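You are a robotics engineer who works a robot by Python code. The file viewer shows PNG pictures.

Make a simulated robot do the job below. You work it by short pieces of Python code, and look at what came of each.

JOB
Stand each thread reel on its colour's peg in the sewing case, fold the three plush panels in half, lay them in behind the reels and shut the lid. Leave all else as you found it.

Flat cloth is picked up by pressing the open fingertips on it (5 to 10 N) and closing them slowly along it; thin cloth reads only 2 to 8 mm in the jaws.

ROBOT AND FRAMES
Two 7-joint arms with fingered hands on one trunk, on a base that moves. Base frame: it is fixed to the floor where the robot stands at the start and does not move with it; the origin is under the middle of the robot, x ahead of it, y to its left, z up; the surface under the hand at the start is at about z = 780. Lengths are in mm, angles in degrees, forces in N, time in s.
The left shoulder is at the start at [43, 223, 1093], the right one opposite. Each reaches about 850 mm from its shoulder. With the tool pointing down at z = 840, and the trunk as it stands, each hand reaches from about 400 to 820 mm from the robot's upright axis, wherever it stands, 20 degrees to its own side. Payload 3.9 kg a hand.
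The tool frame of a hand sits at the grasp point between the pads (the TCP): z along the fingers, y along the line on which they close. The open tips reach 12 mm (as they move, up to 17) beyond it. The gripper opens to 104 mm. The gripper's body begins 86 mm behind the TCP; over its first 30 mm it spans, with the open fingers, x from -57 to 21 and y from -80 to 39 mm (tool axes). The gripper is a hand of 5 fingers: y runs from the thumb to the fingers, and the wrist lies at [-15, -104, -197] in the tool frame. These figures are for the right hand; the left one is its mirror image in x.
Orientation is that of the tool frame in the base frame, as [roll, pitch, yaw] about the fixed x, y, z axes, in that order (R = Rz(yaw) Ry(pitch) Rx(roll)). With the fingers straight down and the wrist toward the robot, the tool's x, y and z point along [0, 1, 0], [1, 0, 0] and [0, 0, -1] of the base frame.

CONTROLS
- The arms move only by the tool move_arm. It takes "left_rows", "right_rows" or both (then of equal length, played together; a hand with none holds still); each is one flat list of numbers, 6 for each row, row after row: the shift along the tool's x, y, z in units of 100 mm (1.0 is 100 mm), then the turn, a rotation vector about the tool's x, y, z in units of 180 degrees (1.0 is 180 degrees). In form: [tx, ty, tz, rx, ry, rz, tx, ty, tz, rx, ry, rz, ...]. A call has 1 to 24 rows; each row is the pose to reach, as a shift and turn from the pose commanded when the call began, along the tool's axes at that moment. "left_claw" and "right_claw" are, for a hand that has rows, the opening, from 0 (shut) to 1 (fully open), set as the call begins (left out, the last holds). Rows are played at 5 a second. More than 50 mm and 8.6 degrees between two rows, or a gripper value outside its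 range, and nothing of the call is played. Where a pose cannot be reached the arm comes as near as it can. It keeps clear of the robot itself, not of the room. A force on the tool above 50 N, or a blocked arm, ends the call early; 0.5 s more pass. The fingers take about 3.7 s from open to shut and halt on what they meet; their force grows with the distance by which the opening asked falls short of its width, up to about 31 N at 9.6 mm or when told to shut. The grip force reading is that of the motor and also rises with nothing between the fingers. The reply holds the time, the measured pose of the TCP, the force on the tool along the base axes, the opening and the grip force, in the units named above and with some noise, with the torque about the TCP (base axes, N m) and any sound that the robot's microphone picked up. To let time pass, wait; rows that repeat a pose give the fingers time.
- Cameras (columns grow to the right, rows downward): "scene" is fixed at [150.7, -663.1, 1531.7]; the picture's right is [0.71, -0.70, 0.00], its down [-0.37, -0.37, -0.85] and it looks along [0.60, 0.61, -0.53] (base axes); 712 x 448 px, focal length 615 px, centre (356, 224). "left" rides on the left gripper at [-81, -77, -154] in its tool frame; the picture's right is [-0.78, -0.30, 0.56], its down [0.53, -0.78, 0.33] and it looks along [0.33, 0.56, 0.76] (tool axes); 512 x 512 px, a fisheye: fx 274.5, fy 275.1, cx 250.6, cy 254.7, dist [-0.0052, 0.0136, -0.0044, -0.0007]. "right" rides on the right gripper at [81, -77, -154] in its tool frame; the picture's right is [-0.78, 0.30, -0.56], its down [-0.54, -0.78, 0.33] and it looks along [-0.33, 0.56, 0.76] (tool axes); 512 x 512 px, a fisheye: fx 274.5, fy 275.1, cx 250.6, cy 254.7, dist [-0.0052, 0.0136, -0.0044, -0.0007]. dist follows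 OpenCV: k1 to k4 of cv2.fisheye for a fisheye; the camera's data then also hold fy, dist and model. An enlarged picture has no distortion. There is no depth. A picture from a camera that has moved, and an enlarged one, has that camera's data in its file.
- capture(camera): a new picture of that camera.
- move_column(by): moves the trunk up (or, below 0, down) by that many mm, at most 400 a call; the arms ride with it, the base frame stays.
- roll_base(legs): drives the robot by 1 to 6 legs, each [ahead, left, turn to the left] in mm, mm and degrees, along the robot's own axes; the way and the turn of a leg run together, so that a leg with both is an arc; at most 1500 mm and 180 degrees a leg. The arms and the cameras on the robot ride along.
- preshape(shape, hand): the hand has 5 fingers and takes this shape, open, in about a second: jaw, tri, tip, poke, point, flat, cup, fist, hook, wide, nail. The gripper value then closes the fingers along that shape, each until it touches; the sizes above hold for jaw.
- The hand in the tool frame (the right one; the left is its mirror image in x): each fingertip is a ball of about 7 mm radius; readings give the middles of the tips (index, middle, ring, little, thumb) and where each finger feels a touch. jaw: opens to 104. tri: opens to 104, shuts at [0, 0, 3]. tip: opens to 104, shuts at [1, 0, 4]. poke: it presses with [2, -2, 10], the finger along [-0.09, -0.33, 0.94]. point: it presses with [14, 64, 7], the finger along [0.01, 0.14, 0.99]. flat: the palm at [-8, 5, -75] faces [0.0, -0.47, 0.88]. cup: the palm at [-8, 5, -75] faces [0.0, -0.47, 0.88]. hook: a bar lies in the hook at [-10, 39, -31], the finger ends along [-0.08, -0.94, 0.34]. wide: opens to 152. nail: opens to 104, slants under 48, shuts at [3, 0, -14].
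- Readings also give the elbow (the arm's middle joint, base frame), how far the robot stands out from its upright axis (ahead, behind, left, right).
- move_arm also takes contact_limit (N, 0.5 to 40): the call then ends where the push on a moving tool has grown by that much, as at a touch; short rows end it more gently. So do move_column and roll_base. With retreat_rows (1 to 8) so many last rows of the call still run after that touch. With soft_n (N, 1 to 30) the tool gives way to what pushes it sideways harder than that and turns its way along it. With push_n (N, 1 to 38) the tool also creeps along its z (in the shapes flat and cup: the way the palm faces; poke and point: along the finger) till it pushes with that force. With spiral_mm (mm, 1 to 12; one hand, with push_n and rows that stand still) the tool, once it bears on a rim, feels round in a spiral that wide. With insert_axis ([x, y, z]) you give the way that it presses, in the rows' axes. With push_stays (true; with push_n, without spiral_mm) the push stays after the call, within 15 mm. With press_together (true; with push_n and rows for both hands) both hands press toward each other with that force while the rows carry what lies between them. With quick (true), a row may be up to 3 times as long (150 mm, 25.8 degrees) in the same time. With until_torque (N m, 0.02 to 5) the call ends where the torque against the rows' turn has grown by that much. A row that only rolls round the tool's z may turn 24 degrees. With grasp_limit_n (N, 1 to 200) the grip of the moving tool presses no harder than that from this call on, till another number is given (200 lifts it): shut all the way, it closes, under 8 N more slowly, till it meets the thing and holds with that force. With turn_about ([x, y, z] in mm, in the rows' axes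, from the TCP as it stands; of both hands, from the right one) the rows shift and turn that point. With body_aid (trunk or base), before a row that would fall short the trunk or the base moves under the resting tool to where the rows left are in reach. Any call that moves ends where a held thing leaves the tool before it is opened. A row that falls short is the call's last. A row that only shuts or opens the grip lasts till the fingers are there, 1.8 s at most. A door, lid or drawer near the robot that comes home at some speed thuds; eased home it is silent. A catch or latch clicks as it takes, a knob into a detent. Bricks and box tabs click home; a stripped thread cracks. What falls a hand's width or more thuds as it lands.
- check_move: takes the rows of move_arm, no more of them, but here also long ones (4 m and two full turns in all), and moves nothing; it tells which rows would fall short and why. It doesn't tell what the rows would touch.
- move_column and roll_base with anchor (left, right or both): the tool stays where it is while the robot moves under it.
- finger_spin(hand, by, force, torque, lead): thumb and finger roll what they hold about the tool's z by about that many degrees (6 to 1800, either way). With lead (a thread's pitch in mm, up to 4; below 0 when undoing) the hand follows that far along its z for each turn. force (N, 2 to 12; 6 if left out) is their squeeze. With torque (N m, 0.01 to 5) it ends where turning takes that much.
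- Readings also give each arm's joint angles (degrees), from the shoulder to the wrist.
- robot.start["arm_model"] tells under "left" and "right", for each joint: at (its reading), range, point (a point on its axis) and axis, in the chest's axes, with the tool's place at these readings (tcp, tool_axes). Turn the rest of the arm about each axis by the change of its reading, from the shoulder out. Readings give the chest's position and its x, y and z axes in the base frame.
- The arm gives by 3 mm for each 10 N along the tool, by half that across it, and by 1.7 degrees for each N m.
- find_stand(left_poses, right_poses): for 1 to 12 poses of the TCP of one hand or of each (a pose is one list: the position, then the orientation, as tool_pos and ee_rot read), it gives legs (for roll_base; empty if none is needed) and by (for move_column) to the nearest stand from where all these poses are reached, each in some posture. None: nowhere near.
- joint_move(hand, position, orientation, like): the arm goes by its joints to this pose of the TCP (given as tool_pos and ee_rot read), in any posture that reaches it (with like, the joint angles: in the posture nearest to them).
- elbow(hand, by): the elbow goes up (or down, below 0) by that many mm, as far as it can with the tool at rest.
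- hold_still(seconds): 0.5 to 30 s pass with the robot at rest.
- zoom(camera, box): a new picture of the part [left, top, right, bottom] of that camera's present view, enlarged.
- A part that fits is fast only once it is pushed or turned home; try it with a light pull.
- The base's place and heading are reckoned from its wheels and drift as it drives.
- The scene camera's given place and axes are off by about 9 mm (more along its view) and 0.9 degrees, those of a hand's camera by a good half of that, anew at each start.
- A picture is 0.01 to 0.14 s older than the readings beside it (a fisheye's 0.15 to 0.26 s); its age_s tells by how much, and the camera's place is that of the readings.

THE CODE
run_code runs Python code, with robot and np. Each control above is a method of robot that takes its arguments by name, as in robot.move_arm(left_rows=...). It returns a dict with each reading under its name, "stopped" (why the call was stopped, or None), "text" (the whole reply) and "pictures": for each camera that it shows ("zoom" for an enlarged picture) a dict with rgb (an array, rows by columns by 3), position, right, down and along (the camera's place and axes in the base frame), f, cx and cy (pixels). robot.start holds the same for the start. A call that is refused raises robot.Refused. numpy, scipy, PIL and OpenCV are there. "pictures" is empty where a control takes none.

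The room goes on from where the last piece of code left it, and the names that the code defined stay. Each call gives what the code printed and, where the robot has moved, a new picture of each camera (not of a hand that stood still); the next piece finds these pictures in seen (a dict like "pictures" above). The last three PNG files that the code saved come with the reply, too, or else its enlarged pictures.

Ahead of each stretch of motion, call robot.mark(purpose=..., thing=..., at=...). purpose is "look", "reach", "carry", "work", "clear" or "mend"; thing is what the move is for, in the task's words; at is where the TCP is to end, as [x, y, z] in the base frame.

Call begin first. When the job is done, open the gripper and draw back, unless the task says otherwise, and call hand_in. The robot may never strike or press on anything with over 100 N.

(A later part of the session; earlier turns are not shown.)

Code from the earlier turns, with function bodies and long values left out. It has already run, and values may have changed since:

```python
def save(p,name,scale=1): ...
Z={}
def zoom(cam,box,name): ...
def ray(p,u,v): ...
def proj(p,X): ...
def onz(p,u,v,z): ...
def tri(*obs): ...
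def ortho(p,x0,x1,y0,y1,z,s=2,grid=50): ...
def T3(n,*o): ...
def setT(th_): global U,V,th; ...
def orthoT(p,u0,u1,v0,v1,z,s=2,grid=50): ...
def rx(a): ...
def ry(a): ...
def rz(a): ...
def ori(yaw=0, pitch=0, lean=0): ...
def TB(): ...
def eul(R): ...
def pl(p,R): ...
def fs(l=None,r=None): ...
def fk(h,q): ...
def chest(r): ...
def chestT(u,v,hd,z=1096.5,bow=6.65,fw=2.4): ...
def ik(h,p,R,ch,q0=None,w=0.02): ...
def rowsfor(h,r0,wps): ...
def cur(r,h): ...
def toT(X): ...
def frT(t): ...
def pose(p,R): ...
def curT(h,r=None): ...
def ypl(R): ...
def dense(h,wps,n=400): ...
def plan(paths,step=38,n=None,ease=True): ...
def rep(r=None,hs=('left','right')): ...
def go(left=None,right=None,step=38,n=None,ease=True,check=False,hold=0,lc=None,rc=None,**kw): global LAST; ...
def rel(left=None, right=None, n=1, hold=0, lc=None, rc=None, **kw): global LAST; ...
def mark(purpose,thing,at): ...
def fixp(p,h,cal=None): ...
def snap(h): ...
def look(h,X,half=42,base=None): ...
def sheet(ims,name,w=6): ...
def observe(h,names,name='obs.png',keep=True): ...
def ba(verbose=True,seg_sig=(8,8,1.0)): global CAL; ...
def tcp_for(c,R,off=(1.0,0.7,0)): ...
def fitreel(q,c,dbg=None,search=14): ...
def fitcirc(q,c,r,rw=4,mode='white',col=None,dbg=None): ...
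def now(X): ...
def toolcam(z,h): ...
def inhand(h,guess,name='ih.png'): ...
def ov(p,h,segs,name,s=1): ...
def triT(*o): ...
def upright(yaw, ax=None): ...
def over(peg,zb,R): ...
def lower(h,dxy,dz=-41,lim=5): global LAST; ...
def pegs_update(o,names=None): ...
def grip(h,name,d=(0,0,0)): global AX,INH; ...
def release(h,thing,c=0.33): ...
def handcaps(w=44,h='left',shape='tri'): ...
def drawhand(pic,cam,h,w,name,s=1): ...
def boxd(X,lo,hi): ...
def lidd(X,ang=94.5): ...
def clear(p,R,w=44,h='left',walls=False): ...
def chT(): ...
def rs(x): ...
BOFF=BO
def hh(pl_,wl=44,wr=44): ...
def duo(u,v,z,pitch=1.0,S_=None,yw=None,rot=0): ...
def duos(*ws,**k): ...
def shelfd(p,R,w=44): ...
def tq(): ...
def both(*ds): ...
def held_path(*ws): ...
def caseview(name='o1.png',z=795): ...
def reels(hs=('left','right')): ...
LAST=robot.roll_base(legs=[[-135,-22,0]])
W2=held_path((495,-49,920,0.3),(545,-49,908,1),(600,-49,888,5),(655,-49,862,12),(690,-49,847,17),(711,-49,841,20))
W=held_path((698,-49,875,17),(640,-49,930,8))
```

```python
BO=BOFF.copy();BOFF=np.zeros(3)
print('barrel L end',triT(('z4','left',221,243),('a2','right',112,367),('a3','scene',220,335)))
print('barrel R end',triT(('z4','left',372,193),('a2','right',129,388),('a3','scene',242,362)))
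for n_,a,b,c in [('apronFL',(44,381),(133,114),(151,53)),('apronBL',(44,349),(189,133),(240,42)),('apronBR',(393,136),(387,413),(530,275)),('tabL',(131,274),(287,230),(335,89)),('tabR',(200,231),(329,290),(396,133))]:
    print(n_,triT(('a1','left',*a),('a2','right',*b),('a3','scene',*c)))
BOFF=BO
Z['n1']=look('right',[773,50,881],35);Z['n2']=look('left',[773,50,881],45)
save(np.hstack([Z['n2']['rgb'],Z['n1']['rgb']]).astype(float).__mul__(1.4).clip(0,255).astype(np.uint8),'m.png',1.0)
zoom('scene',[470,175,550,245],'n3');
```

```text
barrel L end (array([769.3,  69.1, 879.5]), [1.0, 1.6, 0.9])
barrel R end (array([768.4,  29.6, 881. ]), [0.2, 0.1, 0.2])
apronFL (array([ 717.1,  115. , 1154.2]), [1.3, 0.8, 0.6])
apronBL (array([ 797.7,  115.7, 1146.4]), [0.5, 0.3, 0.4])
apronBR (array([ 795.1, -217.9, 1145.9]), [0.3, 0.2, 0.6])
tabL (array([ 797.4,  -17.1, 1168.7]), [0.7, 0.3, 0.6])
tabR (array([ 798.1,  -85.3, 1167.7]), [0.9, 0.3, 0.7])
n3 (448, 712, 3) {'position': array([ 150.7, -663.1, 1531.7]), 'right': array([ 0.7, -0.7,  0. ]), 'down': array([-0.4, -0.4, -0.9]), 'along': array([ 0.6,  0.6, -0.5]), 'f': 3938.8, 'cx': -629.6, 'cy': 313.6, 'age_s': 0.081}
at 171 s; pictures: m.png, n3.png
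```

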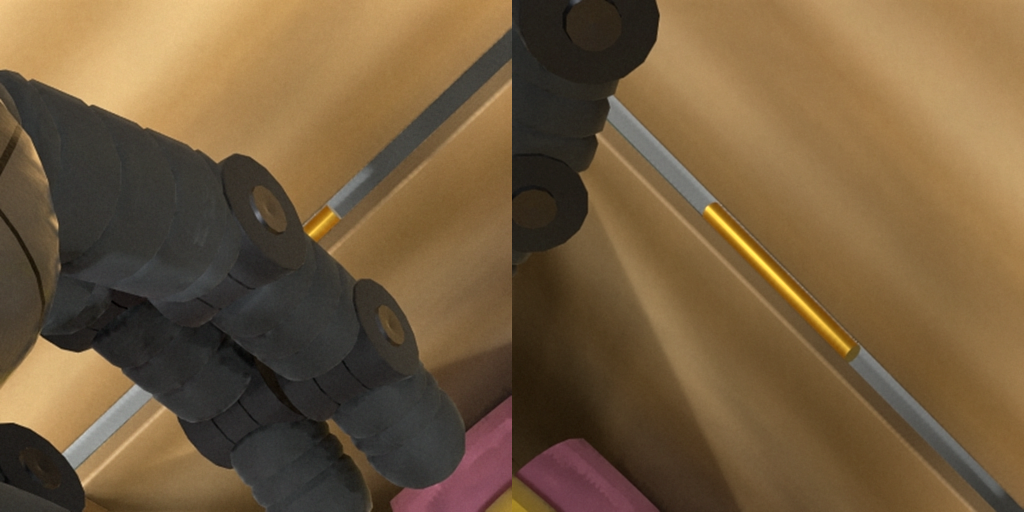

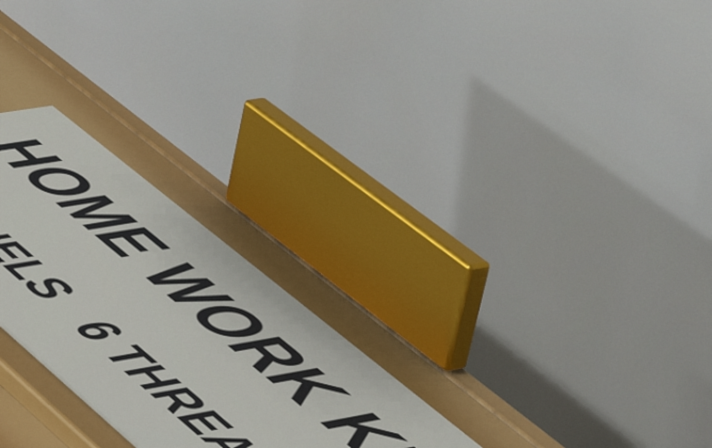

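```python
BO=BOFF.copy();BOFF=np.zeros(3)
q=fixp(Z['n3'],'scene')
for uv in [(246,101),(264,98),(472,268),(489,263)]:print(onz(q,*uv,1168.5))
for uv in [(226,203),(447,370),(465,368)]:print(onz(q,*uv,1146))
BOFF=BO
print('barrel now',triT(('n2','left',335,211),('n1','right',852-512,354)))
HG=np.array([771.,-51,880.5]);ROT=0.9
def lidpose(ang,phi,rho=280,n0=0.,t=14):
    # ang: lid angle (0 shut); phi: hand pitch relative to the lid; thumb ball kept at radius rho
    a=np.radians(ang);e=np.array([-np.cos(a),0,np.sin(a)]);n=np.array([np.sin(a),0,np.cos(a)])
    pitch=90-ang+phi;R=ry(-pitch)@ori(0)
    th_=R@np.array([0,-t,3.]);mid=R@np.array([0,0,3.5])
    p=e*(rho-th_@e)+n*(n0-mid@n)
    return HG+rz(ROT)@p,rz(ROT)@R
angs=np.linspace(95.5,0,9);phis=np.linspace(16,-25,9)
arc=[lidpose(a,f) for a,f in zip(angs,phis)]
bT=toT([*LAST['robot x, y, heading'][:2],0]);print(bT)
for du,dv in [(80,0),(100,0),(120,0),(100,-30)]:
    ch=chestT(bT[0]+du,bT[1]+dv,0);q0=np.array([110,45,-70,80,70,-58,22.]);print(du,dv)
    for p,R in arc[::2]:
        q0,e,pts=ik('right',p,R,ch,q0);print('  ',p,q0.round(0),round(e,1),'elbow',pts[3],'wrist',pts[5])
    sh=np.array([-du,-dv,0])
    print(robot.check_move(right_rows=rowsfor('right',curT('right'),[(np.array([560,-120,1100])+sh,ori(5,10))]+[(p+sh,R) for p,R in arc]))['text'].split('\nright fingertips')[0])
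```

```text
[ 797.7  -15.6 1168.5]
[ 801.5  -16.  1168.5]
[ 798.3  -84.8 1168.5]
[ 802.1  -84.6 1168.5]
[ 796.4  -14.9 1146. ]
[ 798.   -82.7 1146. ]
[ 801.4  -83.4 1146. ]
barrel now (array([770.4,  31.6, 880.8]), [0.2, 0.2])
[-22.9  90.2   0. ]
80 0
   [ 797.5  -50.6 1166. ] [117.   9. -76.  32.  68. -72.  22.] 0.0 elbow [ 403.2 -163.7 1209.9] wrist [ 659.1  -67.8 1340.8]
   [ 681.   -52.4 1150.3] [110.  36. -74.  95.  52. -79.  56.] 0.0 elbow [ 364.3 -308.7 1165. ] wrist [ 505.4  -70.2 1287.6]
   [ 581.7  -54.  1089.3] [101.  49. -75. 131.  31. -86.  77.] 0.0 elbow [ 328.  -363.8 1116.1] wrist [ 378.7  -72.2 1181.4]
   [516.  -55.  994.4] [ 88.  49. -99. 143. -13. -95.  95.] 24.3 elbow [ 324.5 -365.6 1057.8] wrist [ 318.6  -64.  1028.2]
   [494.2 -55.3 882. ] [  70.   46. -119.  133.  -57. -102.  106.] 0.0 elbow [ 308.8 -354.7  978.5] wrist [271.6 -73.8 870.8]
right hand would fall short: row 8, 9, 10 (row 8: joint 4 at its end (1 is at the shoulder); short by 49.0 mm and 5.0 degrees; another posture of the arm reaches the last pose; with body_aid the robot looks for a place from which the rows are in reach)
100 0
   [ 797.5  -50.6 1166. ] [116.  15. -77.  45.  68. -75.  29.] 0.0 elbow [ 419.2 -195.4 1206.7] wrist [ 659.1  -67.8 1340.9]
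   [ 681.   -52.4 1150.3] [112.  38. -75. 100.  53. -81.  59.] 0.0 elbow [ 376.7 -317.8 1169.5] wrist [ 505.4  -70.2 1287.6]
   [ 581.7  -54.  1089.3] [103.  50. -76. 135.  32. -89.  79.] 0.0 elbow [ 343.1 -367.6 1123.8] wrist [ 378.7  -72.2 1181.4]
   [516.  -55.  994.4] [  90.   46. -102.  143.  -15.  -99.   97.] 42.1 elbow [ 356.6 -353.7 1060.6] wrist [ 332.9  -54.3 1020.2]
   [494.2 -55.3 882. ] [  72.   45. -124.  136.  -59. -108.  106.] 0.0 elbow [ 336.2 -348.7  980.9] wrist [271.6 -73.8 870.8]
right hand would fall short: row 7, 8, 9, 10 (row 7: joint 4 at its end (1 is at the shoulder); short by 16.0 mm and 2.0 degrees; another posture of the arm reaches the last pose; with body_aid the robot looks for a place from which the rows are in reach)
120 0
   [ 797.5  -50.6 1166. ] [117.  19. -77.  54.  68. -77.  34.] 0.0 elbow [ 433.9 -218.5 1205.1] wrist [ 659.2  -67.8 1340.9]
   [ 681.   -52.4 1150.3] [113.  40. -75. 104.  54. -83.  61.] 0.0 elbow [ 389.7 -325.7 1172.8] wrist [ 505.4  -70.2 1287.6]
   [ 581.7  -54.  1089.3] [105.  50. -77. 138.  33. -91.  81.] 0.0 elbow [ 359.3 -370.3 1130.2] wrist [ 378.7  -72.2 1181.4]
   [516.  -55.  994.4] [  87.   43. -102.  143.  -18. -103.   95.] 59.2 elbow [ 386.6 -339.7 1045.3] wrist [ 344.1  -41.7 1009.8]
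   [494.2 -55.3 882. ] [  70.   44. -126.  138.  -62. -110.  103.] 0.0 elbow [ 353.4 -347.3  972.8] wrist [271.6 -73.8 870.8]
right hand would fall short: row 7, 8, 9, 10 (row 7: joint 4 at its end (1 is at the shoulder); short by 35.0 mm and 4.0 degrees; another posture of the arm reaches the last pose; with body_aid the robot looks for a place from which the rows are in reach)
100 -30
   [ 797.5  -50.6 1166. ] [117.  11. -77.  42.  67. -75.  31.] 0.0 elbow [ 422.1 -203.5 1209.5] wrist [ 659.1  -67.8 1340.9]
   [ 681.   -52.4 1150.3] [112.  34. -75.  98.  52. -83.  61.] 0.0 elbow [ 389.  -326.6 1175.5] wrist [ 505.4  -70.2 1287.6]
   [ 581.7  -54.  1089.3] [104.  43. -78. 133.  31. -93.  82.] 0.0 elbow [ 367.1 -371.  1131.9] wrist [ 378.7  -72.2 1181.4]
   [516.  -55.  994.4] [  90.   38. -102.  143.  -13. -107.   96.] 31.0 elbow [ 385.5 -348.  1059.3] wrist [ 321.3  -53.7 1025.6]
   [494.2 -55.3 882. ] [  74.   36. -126.  134.  -55. -114.  105.] 0.0 elbow [ 367.9 -340.2  978.6] wrist [271.6 -73.8 870.8]
right hand would fall short: row 7, 8, 9, 10 (row 7: joint 4 at its end (1 is at the shoulder); short by 5.0 mm and 1.0 degrees; another posture of the arm reaches the last pose; with body_aid the robot looks for a place from which the rows are in reach)
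at 171 s; pictures: scene
```

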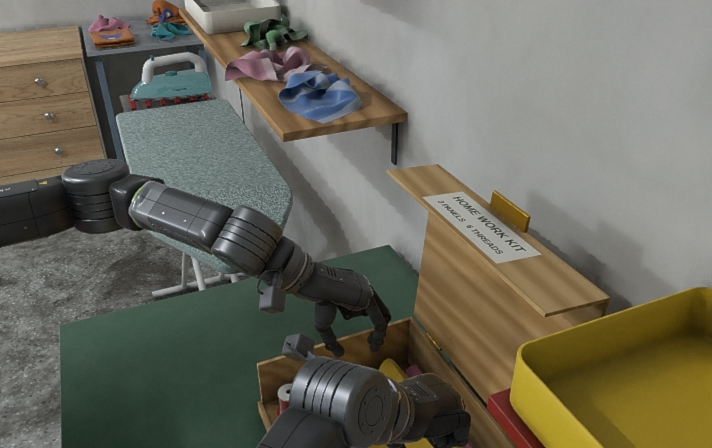

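```python
angs=np.linspace(95.5,0,13);phis=np.interp(angs,[0,45,95.5],[-30,-15,16])
arc=[lidpose(a,f) for a,f in zip(angs,phis)]
for du,dv,dz in [(55,0,100),(60,0,70),(45,0,140),(60,25,100)]:
    ch=chestT(bT[0]+du,bT[1]+dv,0,z=1097+dz);q0=np.array([110,45,-70,80,70,-58,22.]);print(du,dv,dz)
    for p,R in arc[::3]:
        q0,e,pts=ik('right',p,R,ch,q0);print('  ',p,q0.round(0),round(e,1),'elbow',pts[3],'wrist',pts[5])
    sh=np.array([-du,-dv,-dz])
    print(robot.check_move(right_rows=rowsfor('right',curT('right'),[(np.array([560,-120,1100])+sh,ori(5,10))]+[(p+sh,R) for p,R in arc]+[(arc[-1][0]+sh+[-30,0,-2],arc[-1][1])]))['text'].split('\nright fingertips')[0])
```

```text
55 0 100
   [ 797.5  -50.6 1166. ] [107.  12. -78.  39.  65. -64.  28.] 0.0 elbow [ 391.4 -181.7 1256.2] wrist [ 659.1  -67.8 1340.9]
   [ 681.6  -52.4 1149.4] [101.  36. -77.  94.  47. -73.  59.] 0.0 elbow [ 347.7 -308.5 1220.2] wrist [ 517.1  -70.  1299.8]
   [ 583.6  -53.9 1088.1] [ 91.  48. -80. 125.  26. -80.  78.] 0.0 elbow [ 307.8 -359.2 1173.6] wrist [ 397.1  -71.9 1210.2]
   [517.8 -55.  994. ] [ 71.  51. -94. 136. -20. -85.  94.] 0.0 elbow [ 272.5 -372.7 1096.8] wrist [ 305.9  -73.3 1063.1]
   [495.4 -55.3 882.2] [  56.   44. -109.  116.  -59.  -91.  114.] 0.0 elbow [ 257.4 -344.4 1026.1] wrist [272.7 -73.8 890.5]
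every row is in reach
60 0 70
   [ 797.5  -50.6 1166. ] [110.  11. -78.  37.  66. -66.  26.] 0.0 elbow [ 393.7 -175.8 1242.2] wrist [ 659.1  -67.8 1340.9]
   [ 681.6  -52.4 1149.4] [104.  36. -77.  93.  50. -75.  57.] 0.0 elbow [ 352.  -306.4 1206.5] wrist [ 517.1  -70.  1299.8]
   [ 583.6  -53.9 1088.1] [ 95.  48. -79. 125.  31. -82.  76.] 0.0 elbow [ 313.6 -359.2 1161.8] wrist [ 397.   -71.9 1210.2]
   [517.8 -55.  994. ] [ 76.  52. -93. 140. -15. -88.  92.] 0.0 elbow [ 282.6 -374.8 1084.2] wrist [ 305.9  -73.3 1063.1]
   [495.4 -55.3 882.2] [  59.   46. -110.  122.  -57.  -93.  110.] 0.0 elbow [ 266.5 -351.8 1011. ] wrist [272.7 -73.8 890.5]
every row is in reach
45 0 140
   [ 797.5  -50.6 1166. ] [103.  12. -79.  38.  63. -60.  29.] 0.0 elbow [ 385.  -179.5 1275.8] wrist [ 659.1  -67.8 1340.9]
   [ 681.6  -52.4 1149.4] [ 96.  36. -78.  93.  43. -70.  60.] 0.0 elbow [ 339.6 -307.6 1237.1] wrist [ 517.1  -70.  1299.8]
   [ 583.6  -53.9 1088.1] [ 85.  47. -81. 122.  19. -77.  79.] 0.0 elbow [ 296.4 -356.9 1187.6] wrist [ 397.1  -71.9 1210.2]
   [517.8 -55.  994. ] [ 65.  50. -94. 130. -26. -82.  96.] 0.0 elbow [ 255.6 -367.9 1113.7] wrist [ 305.9  -73.3 1063.1]
   [495.4 -55.3 882.2] [  51.   41. -107.  107.  -61.  -89.  118.] 0.0 elbow [ 241.  -332.3 1045.5] wrist [272.7 -73.8 890.5]
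every row is in reach
60 25 100
   [ 797.5  -50.6 1166. ] [107.  17. -78.  43.  65. -64.  28.] 0.0 elbow [ 391.9 -181.1 1253.6] wrist [ 659.1  -67.8 1340.9]
   [ 681.6  -52.4 1149.4] [101.  40. -77.  96.  49. -72.  57.] 0.0 elbow [ 340.  -302.  1218.1] wrist [ 517.1  -70.  1299.8]
   [ 583.6  -53.9 1088.1] [ 90.  53. -79. 126.  27. -77.  76.] 0.0 elbow [ 292.  -353.8 1173.2] wrist [ 397.   -71.9 1210.2]
   [517.8 -55.  994. ] [ 69.  57. -92. 138. -21. -81.  94.] 0.0 elbow [ 251.1 -368.9 1101.6] wrist [ 305.9  -73.3 1063.1]
   [495.4 -55.3 882.2] [  53.   49. -107.  118.  -62.  -88.  115.] 0.0 elbow [ 240.3 -340.3 1031.3] wrist [272.7 -73.8 890.5]
every row is in reach
at 171 s; pictures: scene
```

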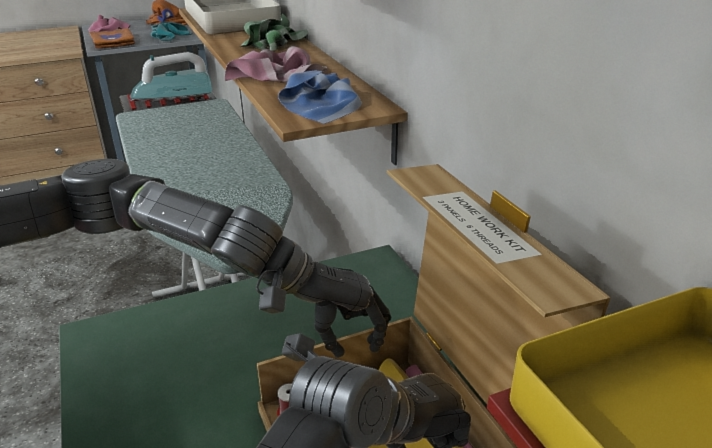

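```python
mark('clear','sewing case',[430,240,905])
WL=[((520,70,930),ori(-18,4,2)),((420,200,900),ori(-30))]
WR=[((560,-125,960),ori(10,8)),((500,-95,1030),ori(4,10))]
print(hh(plan({'left':WL,'right':WR}),33,33))
go(left=WL,right=WR,hold=1,rc=0.3)
Z['m2']=look('left',[640,-60,805],75);Z['m1']=look('right',[640,-20,805],75)
save(np.hstack([Z['m2']['rgb'],Z['m1']['rgb']]).astype(float).__mul__(1.5).clip(0,255).astype(np.uint8),'m.png',1.5)
```

```text
[31, 31, 37, 46, 64, 91, 124, 162, 181]
t 174.2 stopped: None base [6.2, 88.9, -20.9] chest [11.1, 85.5, 1097.2]
  left [419.5 200.5 900.3] [-30.    0.1   0.1] w 32.9 grip 0.0 F(T) [ 0.  -0.3  0.2] q [91.9, 51.5, -83.5, 127.4, 61.6, -68.8, 50.5] elb [ 243.3  554.  1078. ]
  right [ 499.7  -94.3 1030.3] [4.4 9.9 0.2] w 32.1 grip 0.0 F(T) [ 0.5 -0.4  0. ] q [96.3, 50.1, -67.1, 117.4, 59.4, -86.6, 57.9] elb [ 241.7 -375.5 1100. ]
   ["left joints allow a turn about the tool's z of: [210.0, -120.0]", "right joints allow a turn about the tool's z of: [140.0, -210.0]"]
at 174 s; pictures: scene, right, left, m.png
```

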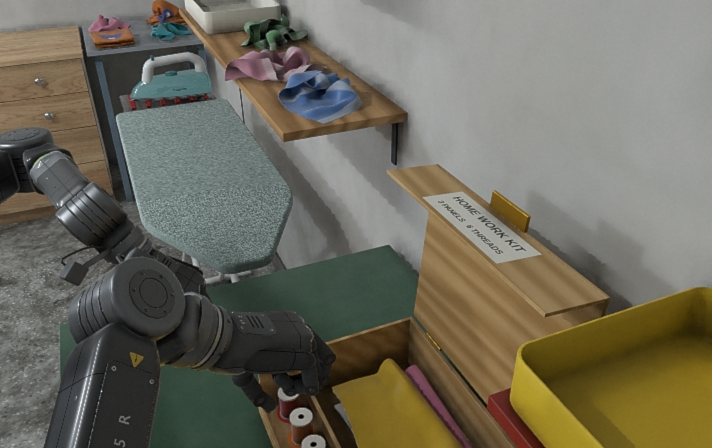

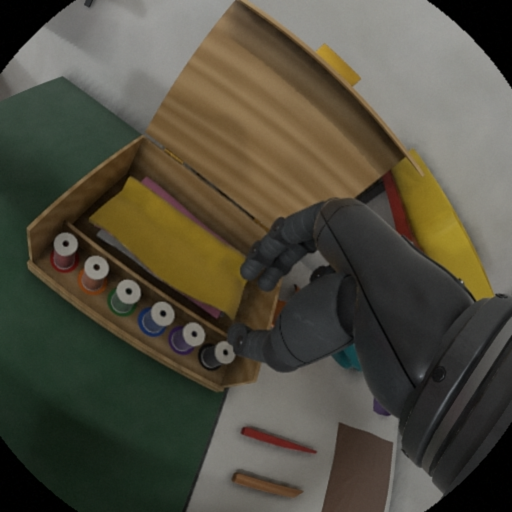

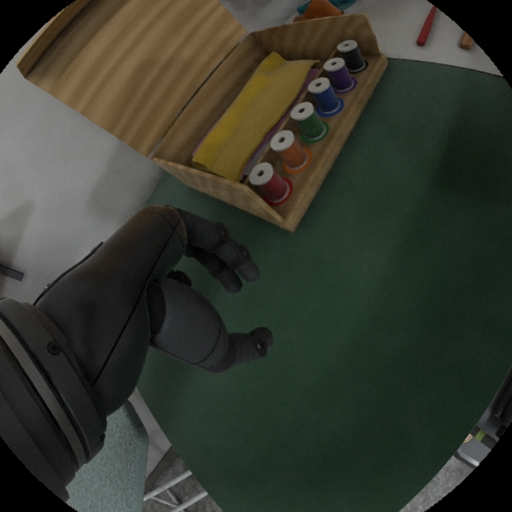

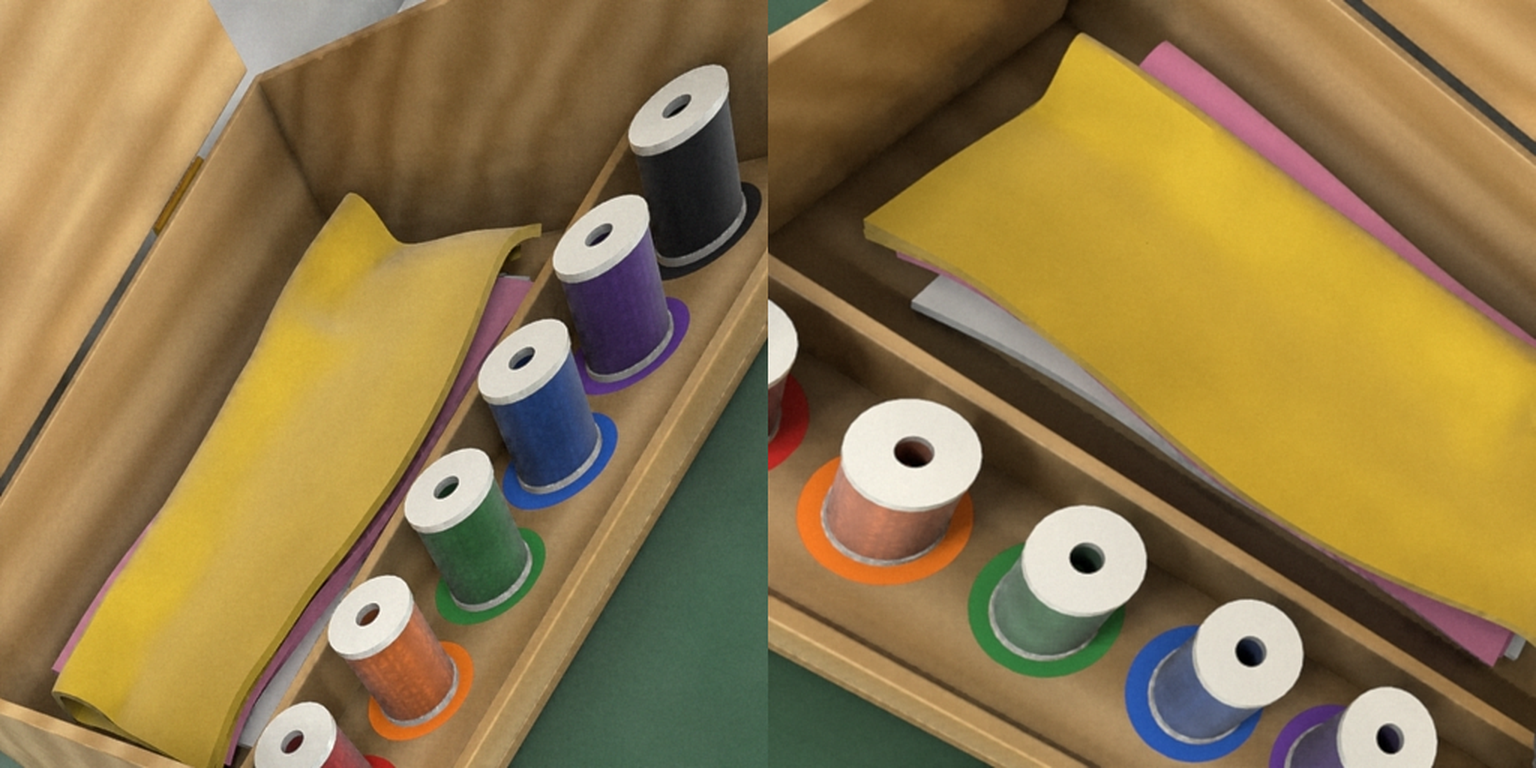

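```python
mark('reach','lid of the sewing case',arc[0][0])
a0=reels(('right',))
LAST=robot.move_column(by=110);rep();print(LAST['chest axes'])
LAST=robot.roll_base(legs=[[60,0,0]]);rep()
p,R=curT('right');g,Rg=arc[0]
W=[((600,-75,1190),ori(3,10)),((680,-57,1215),Rg)]
go(right=W+[(g+[-5,0,30],Rg)]+arc,check=True)
```

```text
right red [545.2  81.  840.5] 16.04 d [ 1.8 -0.8  0. ]
right orange [546.5  28.8 840.5] 16.06 d [ 1.7 -0.6  0. ]
right green [546.3 -23.4 840.5] 16.03 d [ 0.9 -0.9  0. ]
right blue [548.1 -76.4 840.5] 16.03 d [ 0.8 -0.7  0. ]
right purple [ 547.6 -127.1  840.5] 16.05 d [-0.  -1.2  0. ]
right black [ 548.2 -180.   840.5] 16.04 d [-0.1 -1.1  0. ]
t 176.2 stopped: None base [6.2, 88.9, -20.9] chest [-14.7, 95.4, 1209.7]
  left [ 420.4  200.1 1009.8] [-30.    0.   -0.2] w 32.9 grip 0.1 F(T) [ 0.1 -0.3  0.1] q [65.7, 44.9, -59.9, 121.4, 56.8, -80.0, 38.6] elb [ 221.4  529.7 1114. ]
  right [ 500.4  -94.1 1139.1] [ 3.9 10.3 -0.1] w 32.1 grip 0.0 F(T) [ 0.2 -0.2  0.2] q [73.5, 40.6, -46.3, 112.2, 48.3, -95.4, 47.0] elb [ 240.7 -338.5 1145. ]
[[0.9342, -0.3563, -0.0194], [0.3564, 0.9343, 0.0], [0.0181, -0.0069, 0.9998]]
t 177.9 stopped: None base [65.7, 65.3, -20.9] chest [41.6, 74.2, 1209.7]
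  left [ 479.8  199.1 1010.6] [-30.1  -0.1   0.1] w 32.9 grip 0.0 F(T) [ 0.1 -0.6 -0.1] q [65.7, 45.0, -59.8, 121.5, 57.1, -79.9, 38.7] elb [ 282.5  529.1 1114. ]
  right [ 559.8  -94.9 1140.3] [ 3.9 10.3 -0.1] w 32.1 grip 0.1 F(T) [ 0.3 -0.4 -0.3] q [73.7, 40.6, -46.3, 112.3, 48.5, -95.6, 47.0] elb [ 300.5 -338.5 1146. ]
22 rows; every row is in reach
right fingertips at the last pose, as now bent (base frame): [[457.0, -227.0, 899.0], [452.0, -243.0, 900.0], [384.0, -236.0, 904.0], [374.0, -245.0, 906.0], [432.0, -227.0, 859.0]]
at 178 s; pictures: scene, right, left, 476_zoom.png, 477_zoom.png, 478_zoom.png
```

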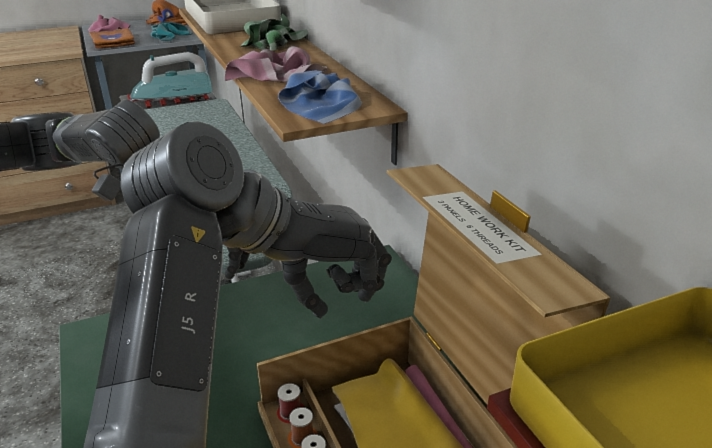

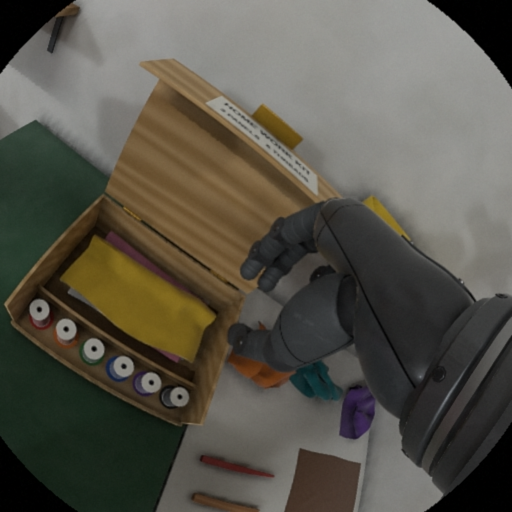

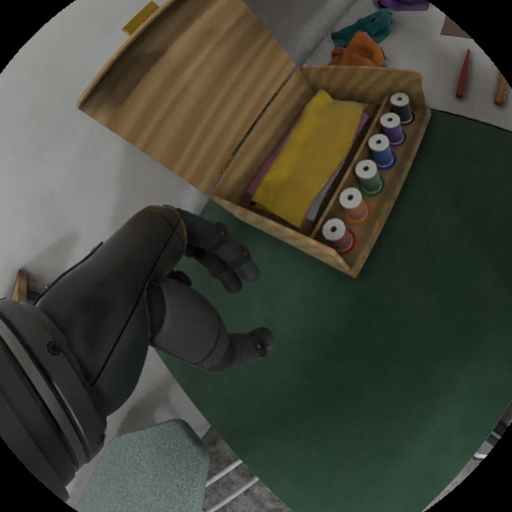

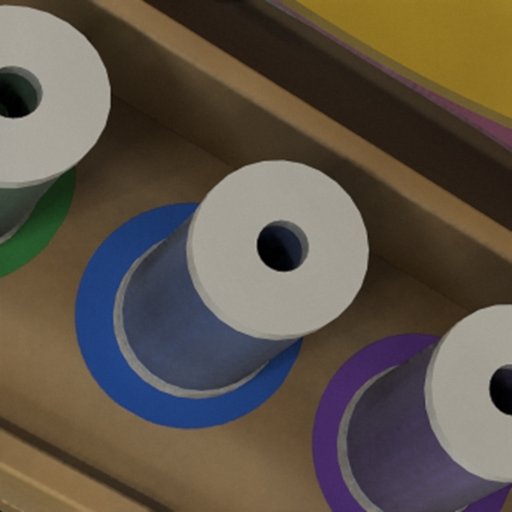

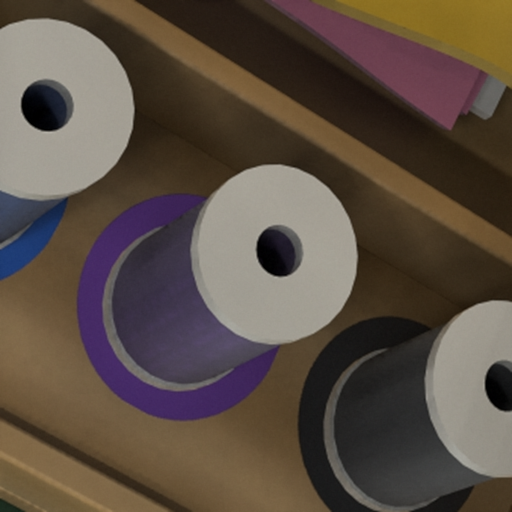

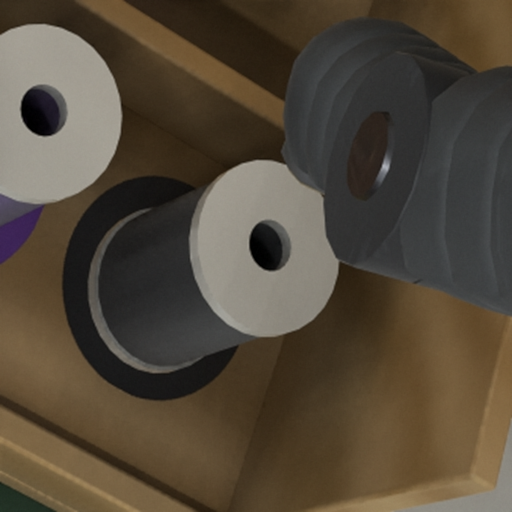

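```python
Z['t0']=look('right',[798,-50,1160],40)
a1=reels(('left',))
W=[((620,-72,1195),ori(3,10)),((720,-55,1210),Rg),(g+[-3,0,32],Rg)]
go(right=W,hold=2,step=32,rc=0.24)
a1=reels(('right',))
Z['t1']=look('right',[798,-50,1165],70)
def tabsegs(ang=95.5,HG_=None):
    HG_=HG if HG_ is None else HG_
    a=np.radians(ang);e=np.array([-np.cos(a),0,np.sin(a)]);n=np.array([np.sin(a),0,np.cos(a)])
    P_=lambda r,v,k:HG_+rz(ROT)@(e*r+n*k+[0,v,0])
    return [(P_(289.5,35,k),P_(289.5,-34,k)) for k in (-1,3)]+[(P_(267.5,35,-1),P_(267.5,-34,-1))]+[(P_(289.5,v,-1),P_(267.5,v,-1)) for v in (35,-34)]+[(P_(267.5,166,-78),P_(267.5,-166,-78))]
ov(Z['t0'],'right',tabsegs(),'t0.png',1.5);ov(Z['t1'],'right',tabsegs(),'t1.png',1.5)
print(LAST['right_fingertips'])
```

```text
left red [542.5  79.6 840.5] 16.11 d [-0.9 -2.2  0. ]
left orange [543.7  27.3 840.5] 16.09 d [-1.1 -2.2  0. ]
left green [543.3 -25.1 840.5] 16.1 d [-2.1 -2.6  0. ]
left blue [545.  -78.4 840.5] 16.09 d [-2.3 -2.6  0. ]
left purple [ 544.4 -129.1  840.5] 16.08 d [-3.2 -3.3  0. ]
left black [ 544.8 -182.1  840.5] 16.09 d [-3.5 -3.2  0. ]
t 181.4 stopped: None base [65.5, 65.3, -20.9] chest [42.9, 74.6, 1209.7]
  right [ 795.3  -51.5 1196.9] [ 0.9 10.5  0.1] w 25.9 grip 0.1 F(T) [0.1 0.  0. ] q [100.0, 1.0, -49.7, 20.3, 42.5, -65.3, 14.4] elb [ 374.2 -127.4 1273. ]
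   ["right joints allow a turn about the tool's z of: [10.0, -10.0]"]
[[8.1, 19.2, 4.0], [-8.2, 20.2, 4.5], [-25.0, -6.5, -55.6], [-36.0, -7.7, -61.7], [0.5, -19.9, 3.8]]
at 181 s; pictures: scene, right, t0.png, t1.png
```

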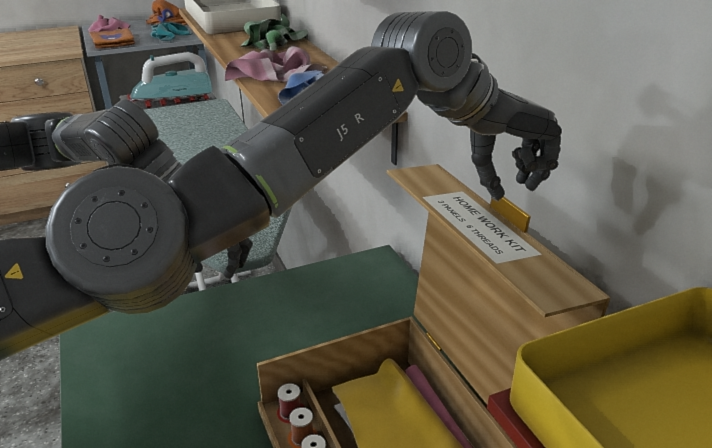

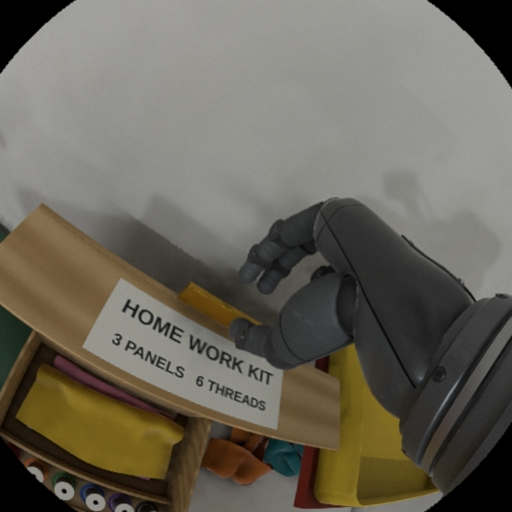

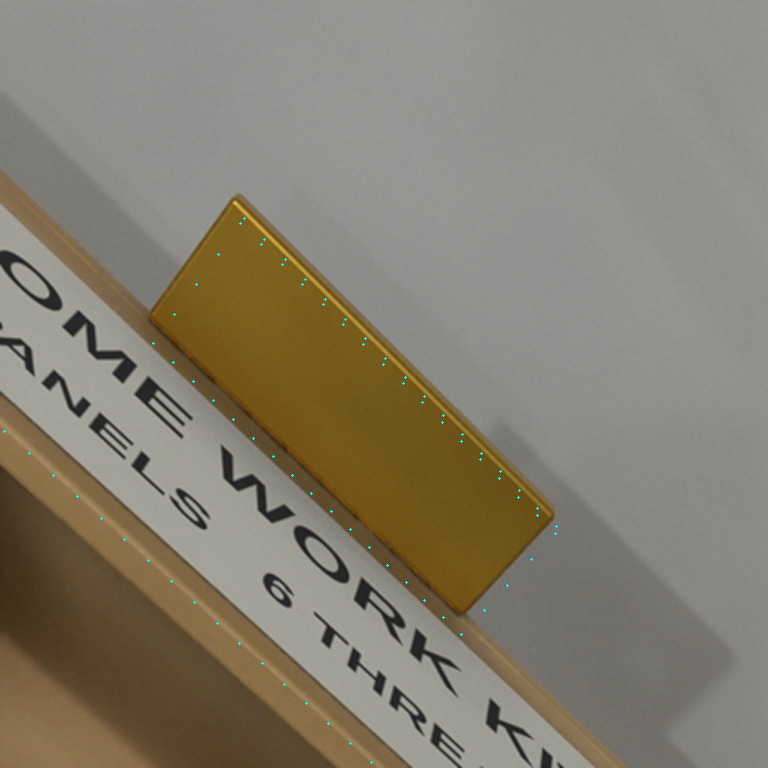

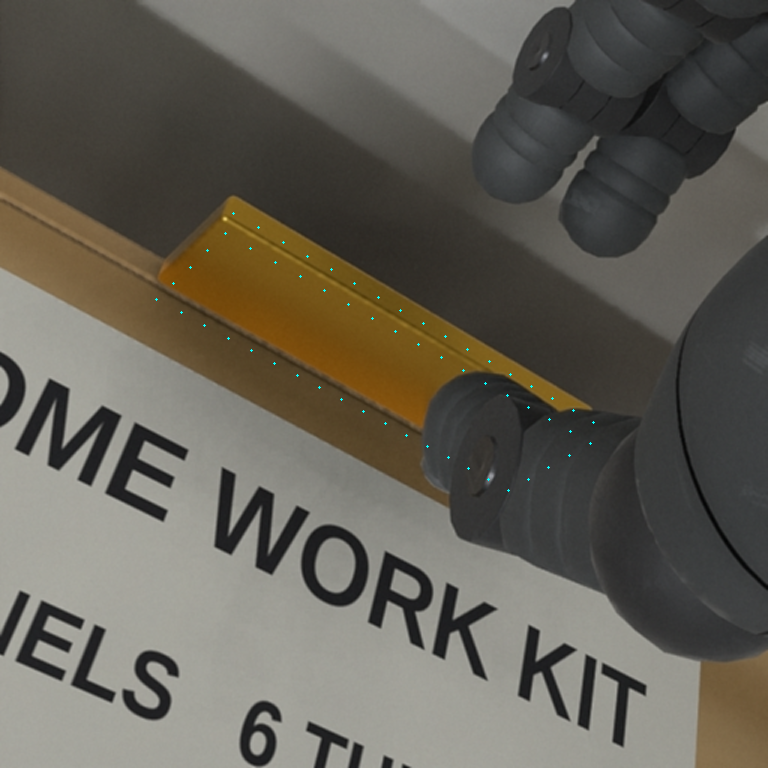

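```python
print(triT(('t0','right',236/1.5,203/1.5),('t1','right',225/1.5,219/1.5)))
print(triT(('t0','right',150/1.5,318/1.5),('t1','right',160/1.5,273/1.5)))
q=fixp(Z['t1'],'right')
print(onz(q,225/1.5,219/1.5,1168.5),onz(q,233/1.5,198/1.5,1168.5),onz(q,160/1.5,273/1.5,1146))
print(tabsegs()[0][0],tabsegs()[2][0])
Z['t2']=look('left',[798,-50,1180],30);ov(Z['t2'],'left',tabsegs(),'t0.png',1.5)
Z['t3']=look('left',[771,50,881],30);ov(Z['t3'],'left',[(HG+rz(ROT)@[0,80,0],HG+rz(ROT)@[0,120,0])],'t1.png',1.5)
```

```text
(array([ 798.1,  -13.8, 1170.3]), [0.5, 0.5])
(array([ 798.1,  -13.5, 1148.5]), [0.5, 0.5])
[ 799.4  -14.8 1168.5] [ 803.2  -14.6 1168.5] [ 799.7  -14.6 1146. ]
[ 797.2  -15.6 1168.8] [ 795.1  -15.6 1146.9]
at 181 s; pictures: t0.png, t1.png
```

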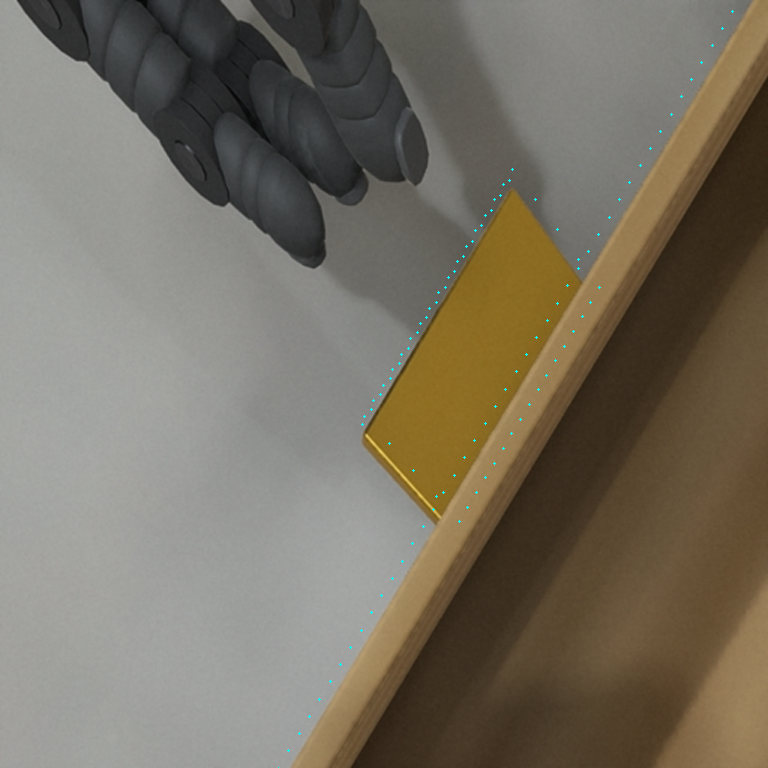

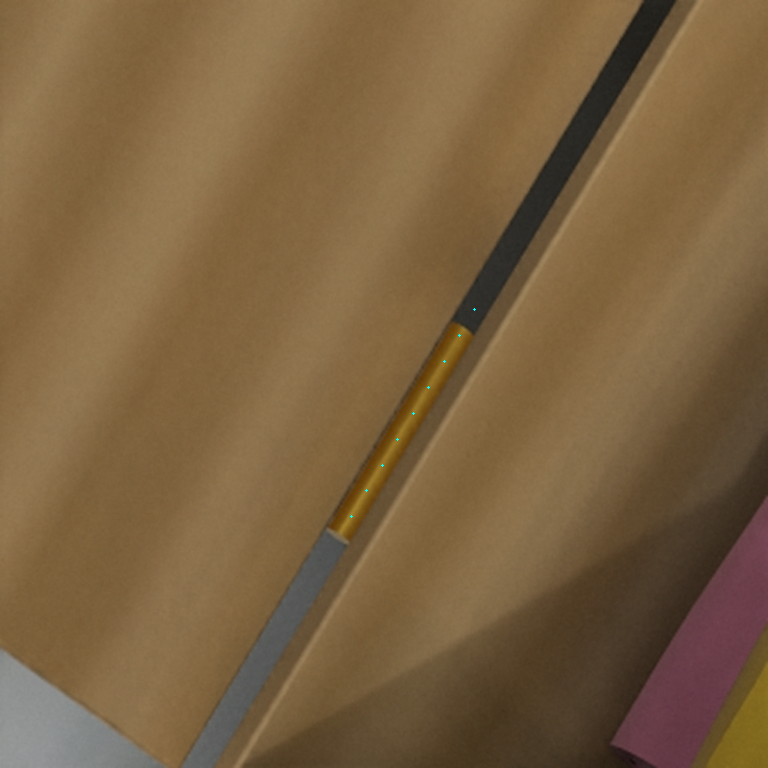

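```python
def lp(a,**k):return lidpose(a,np.interp(a,[0,45,95.5],[-30,-15,16]),n0=2.3,**k)
g,Rg=lp(95.5)
go(right=[(g,Rg)],step=12,rc=0.2,contact_limit=3,grasp_limit_n=3)
assert not LAST['stopped']
mark('work','lid of the sewing case',lp(0)[0])
def arcmove(angles,**kw):
    global LAST
    rows=rowsfor('right',curT('right'),[lp(a) for a in angles])
    LAST=robot.move_arm(right_rows=rows,**kw);rep(hs=['right']);print(LAST['right_fingertips'])
arcmove([95.5,95,93.5,91,88,84,80,76,73,72],right_claw=0.13)
save(look('right',curT('right')[0],70),'t1.png',1.3)
```

```text
t 183.0 stopped: None base [65.5, 65.3, -20.9] chest [43.0, 74.6, 1209.7]
  right [ 799.6  -50.7 1166.5] [ 0.9 10.5  0.1] w 22.4 grip 0.0 F(T) [ 0.3 -0.1  0. ] q [95.9, 2.5, -50.0, 24.6, 41.1, -64.2, 16.5] elb [ 377.4 -135.8 1250. ]
   ["right joints allow a turn about the tool's z of: [20.0, -10.0]"]
t 186.3 stopped: None base [65.5, 65.3, -20.9] chest [42.1, 74.6, 1209.1]
  right [ 685.3  -51.9 1151.1] [ 0.8 19.5 -0.4] w 14.9 grip 0.1 F(T) [-0.6 -0.5 -0.2] q [78.4, 26.9, -52.9, 88.1, 33.9, -80.4, 44.3] elb [ 345.5 -270.5 1155. ]
   ["right joints allow a turn about the tool's z of: [110.0, -100.0]"]
[[8.9, 13.3, 3.3], [-8.3, 14.3, 4.6], [-25.0, -6.5, -55.6], [-35.9, -7.5, -61.0], [-1.2, -15.6, 2.2]]
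at 186 s; pictures: scene, right, t1.png
```

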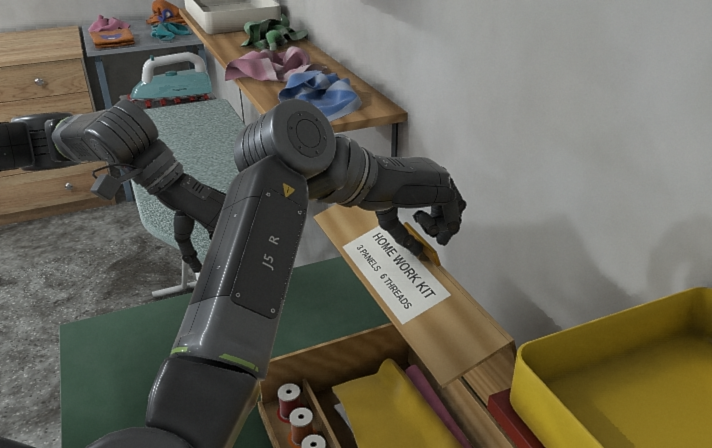

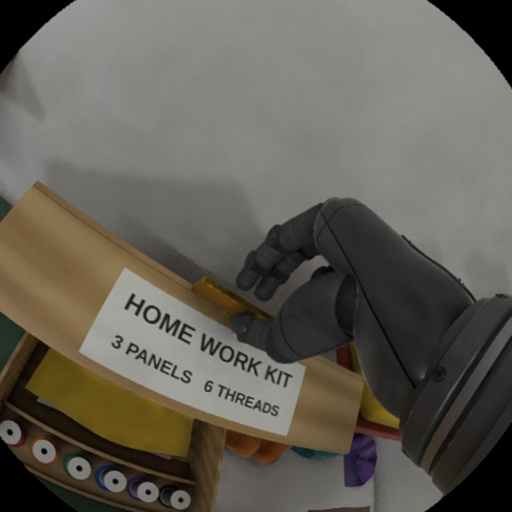

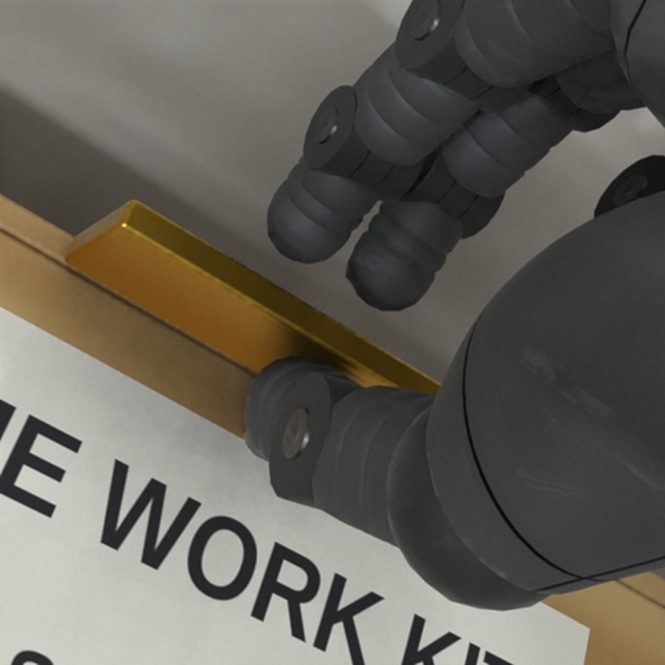

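```python
arcmove([70,66,61,56,51,46,41,36,31,26,22,18,15,13,12])
save(look('right',curT('right')[0],80),'t1.png',1.3)
save(look('left',curT('right')[0],50),'t0.png',1.3)
```

```text
t 189.9 stopped: None base [65.5, 65.3, -20.9] chest [40.7, 74.6, 1210.0]
  right [501.3 -56.4 941.2] [ 0.9 52.1  0.2] w 14.9 grip 0.0 F(T) [-0.9 -2.1 -2.3] q [30.3, 45.9, -71.9, 124.5, -48.2, -70.8, 90.7] elb [ 174. -357. 1002.]
   ["right joints allow a turn about the tool's z of: [120.0, -120.0]"]
[[8.9, 13.3, 3.3], [-8.3, 14.3, 4.6], [-25.0, -6.5, -55.6], [-35.9, -7.5, -61.0], [-0.3, -14.9, 2.9]]
at 190 s; pictures: scene, right, t1.png, t0.png
```

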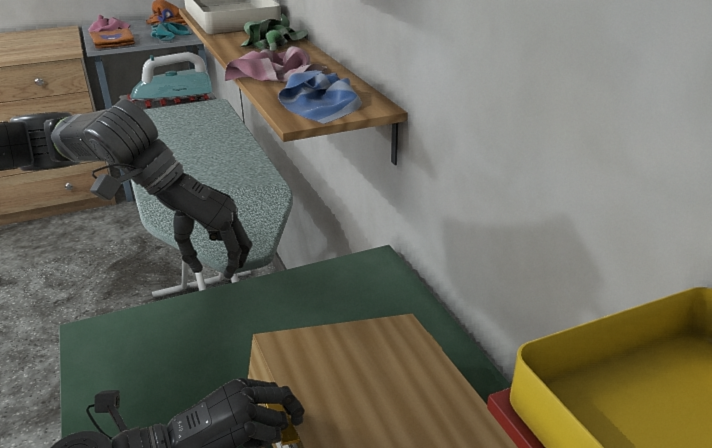

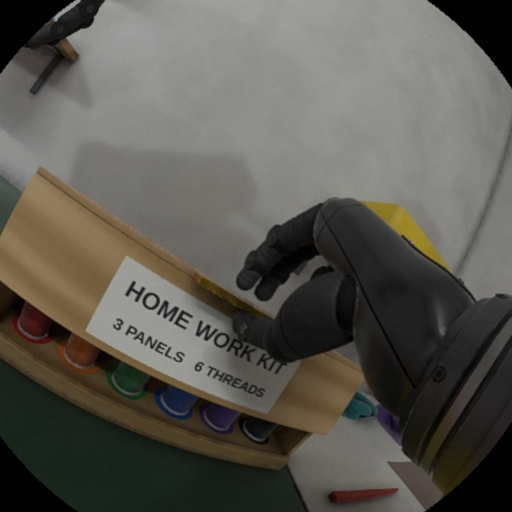

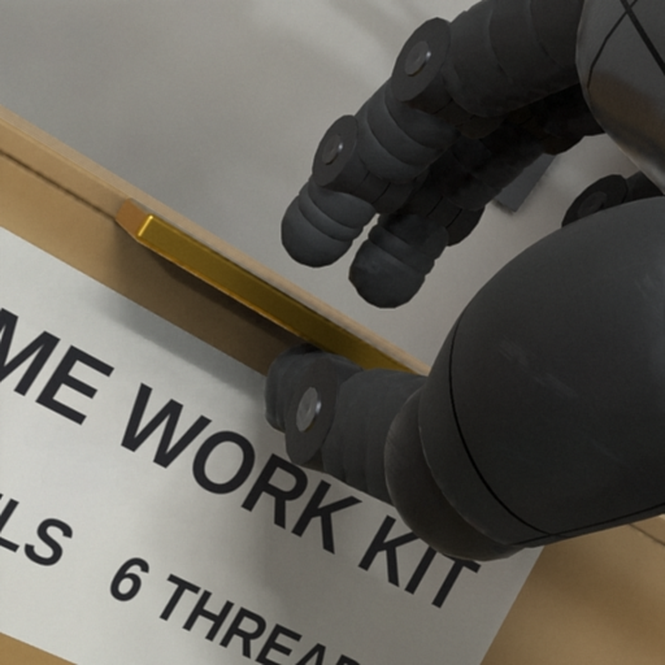

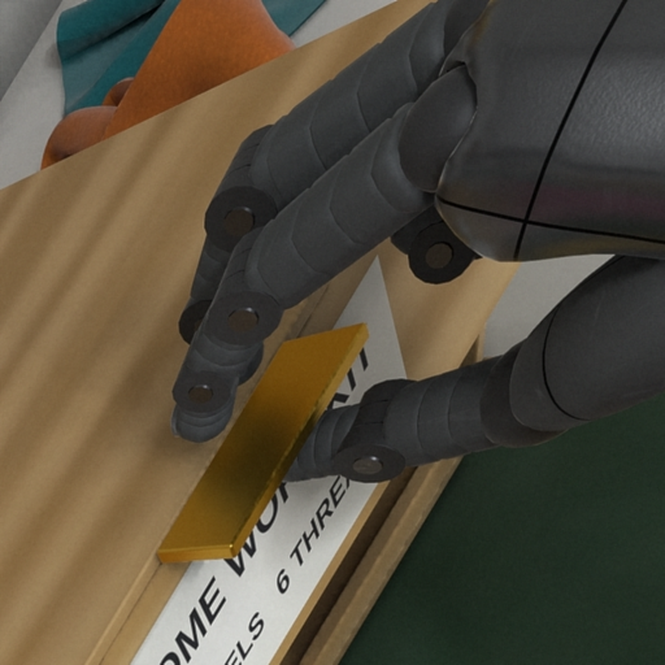

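```python
arcmove([10.5,8.5,6.5,4.8,3.4,2.3,1.5,0.9,0.4,0,0,0])
save(look('right',curT('right')[0],90),'t1.png',1.3)
save(look('left',[560,100,860],70),'t0.png',1.3)
```

```text
t 192.7 stopped: None base [65.5, 65.3, -20.9] chest [40.7, 74.7, 1210.1]
  right [495.4 -55.5 885.2] [ 1.  59.8 -0.1] w 14.6 grip 0.1 F(T) [-0.1 -2.3 -0.8] q [24.7, 42.4, -76.0, 111.3, -68.6, -70.3, 106.4] elb [ 157.6 -341.8  979. ]
   ["right joints allow a turn about the tool's z of: [150.0, -290.0]"]
[[8.9, 13.3, 3.3], [-8.3, 14.3, 4.6], [-25.0, -6.5, -55.6], [-35.9, -7.5, -61.0], [-0.3, -14.9, 2.9]]
at 193 s; pictures: scene, right, t1.png, t0.png
```

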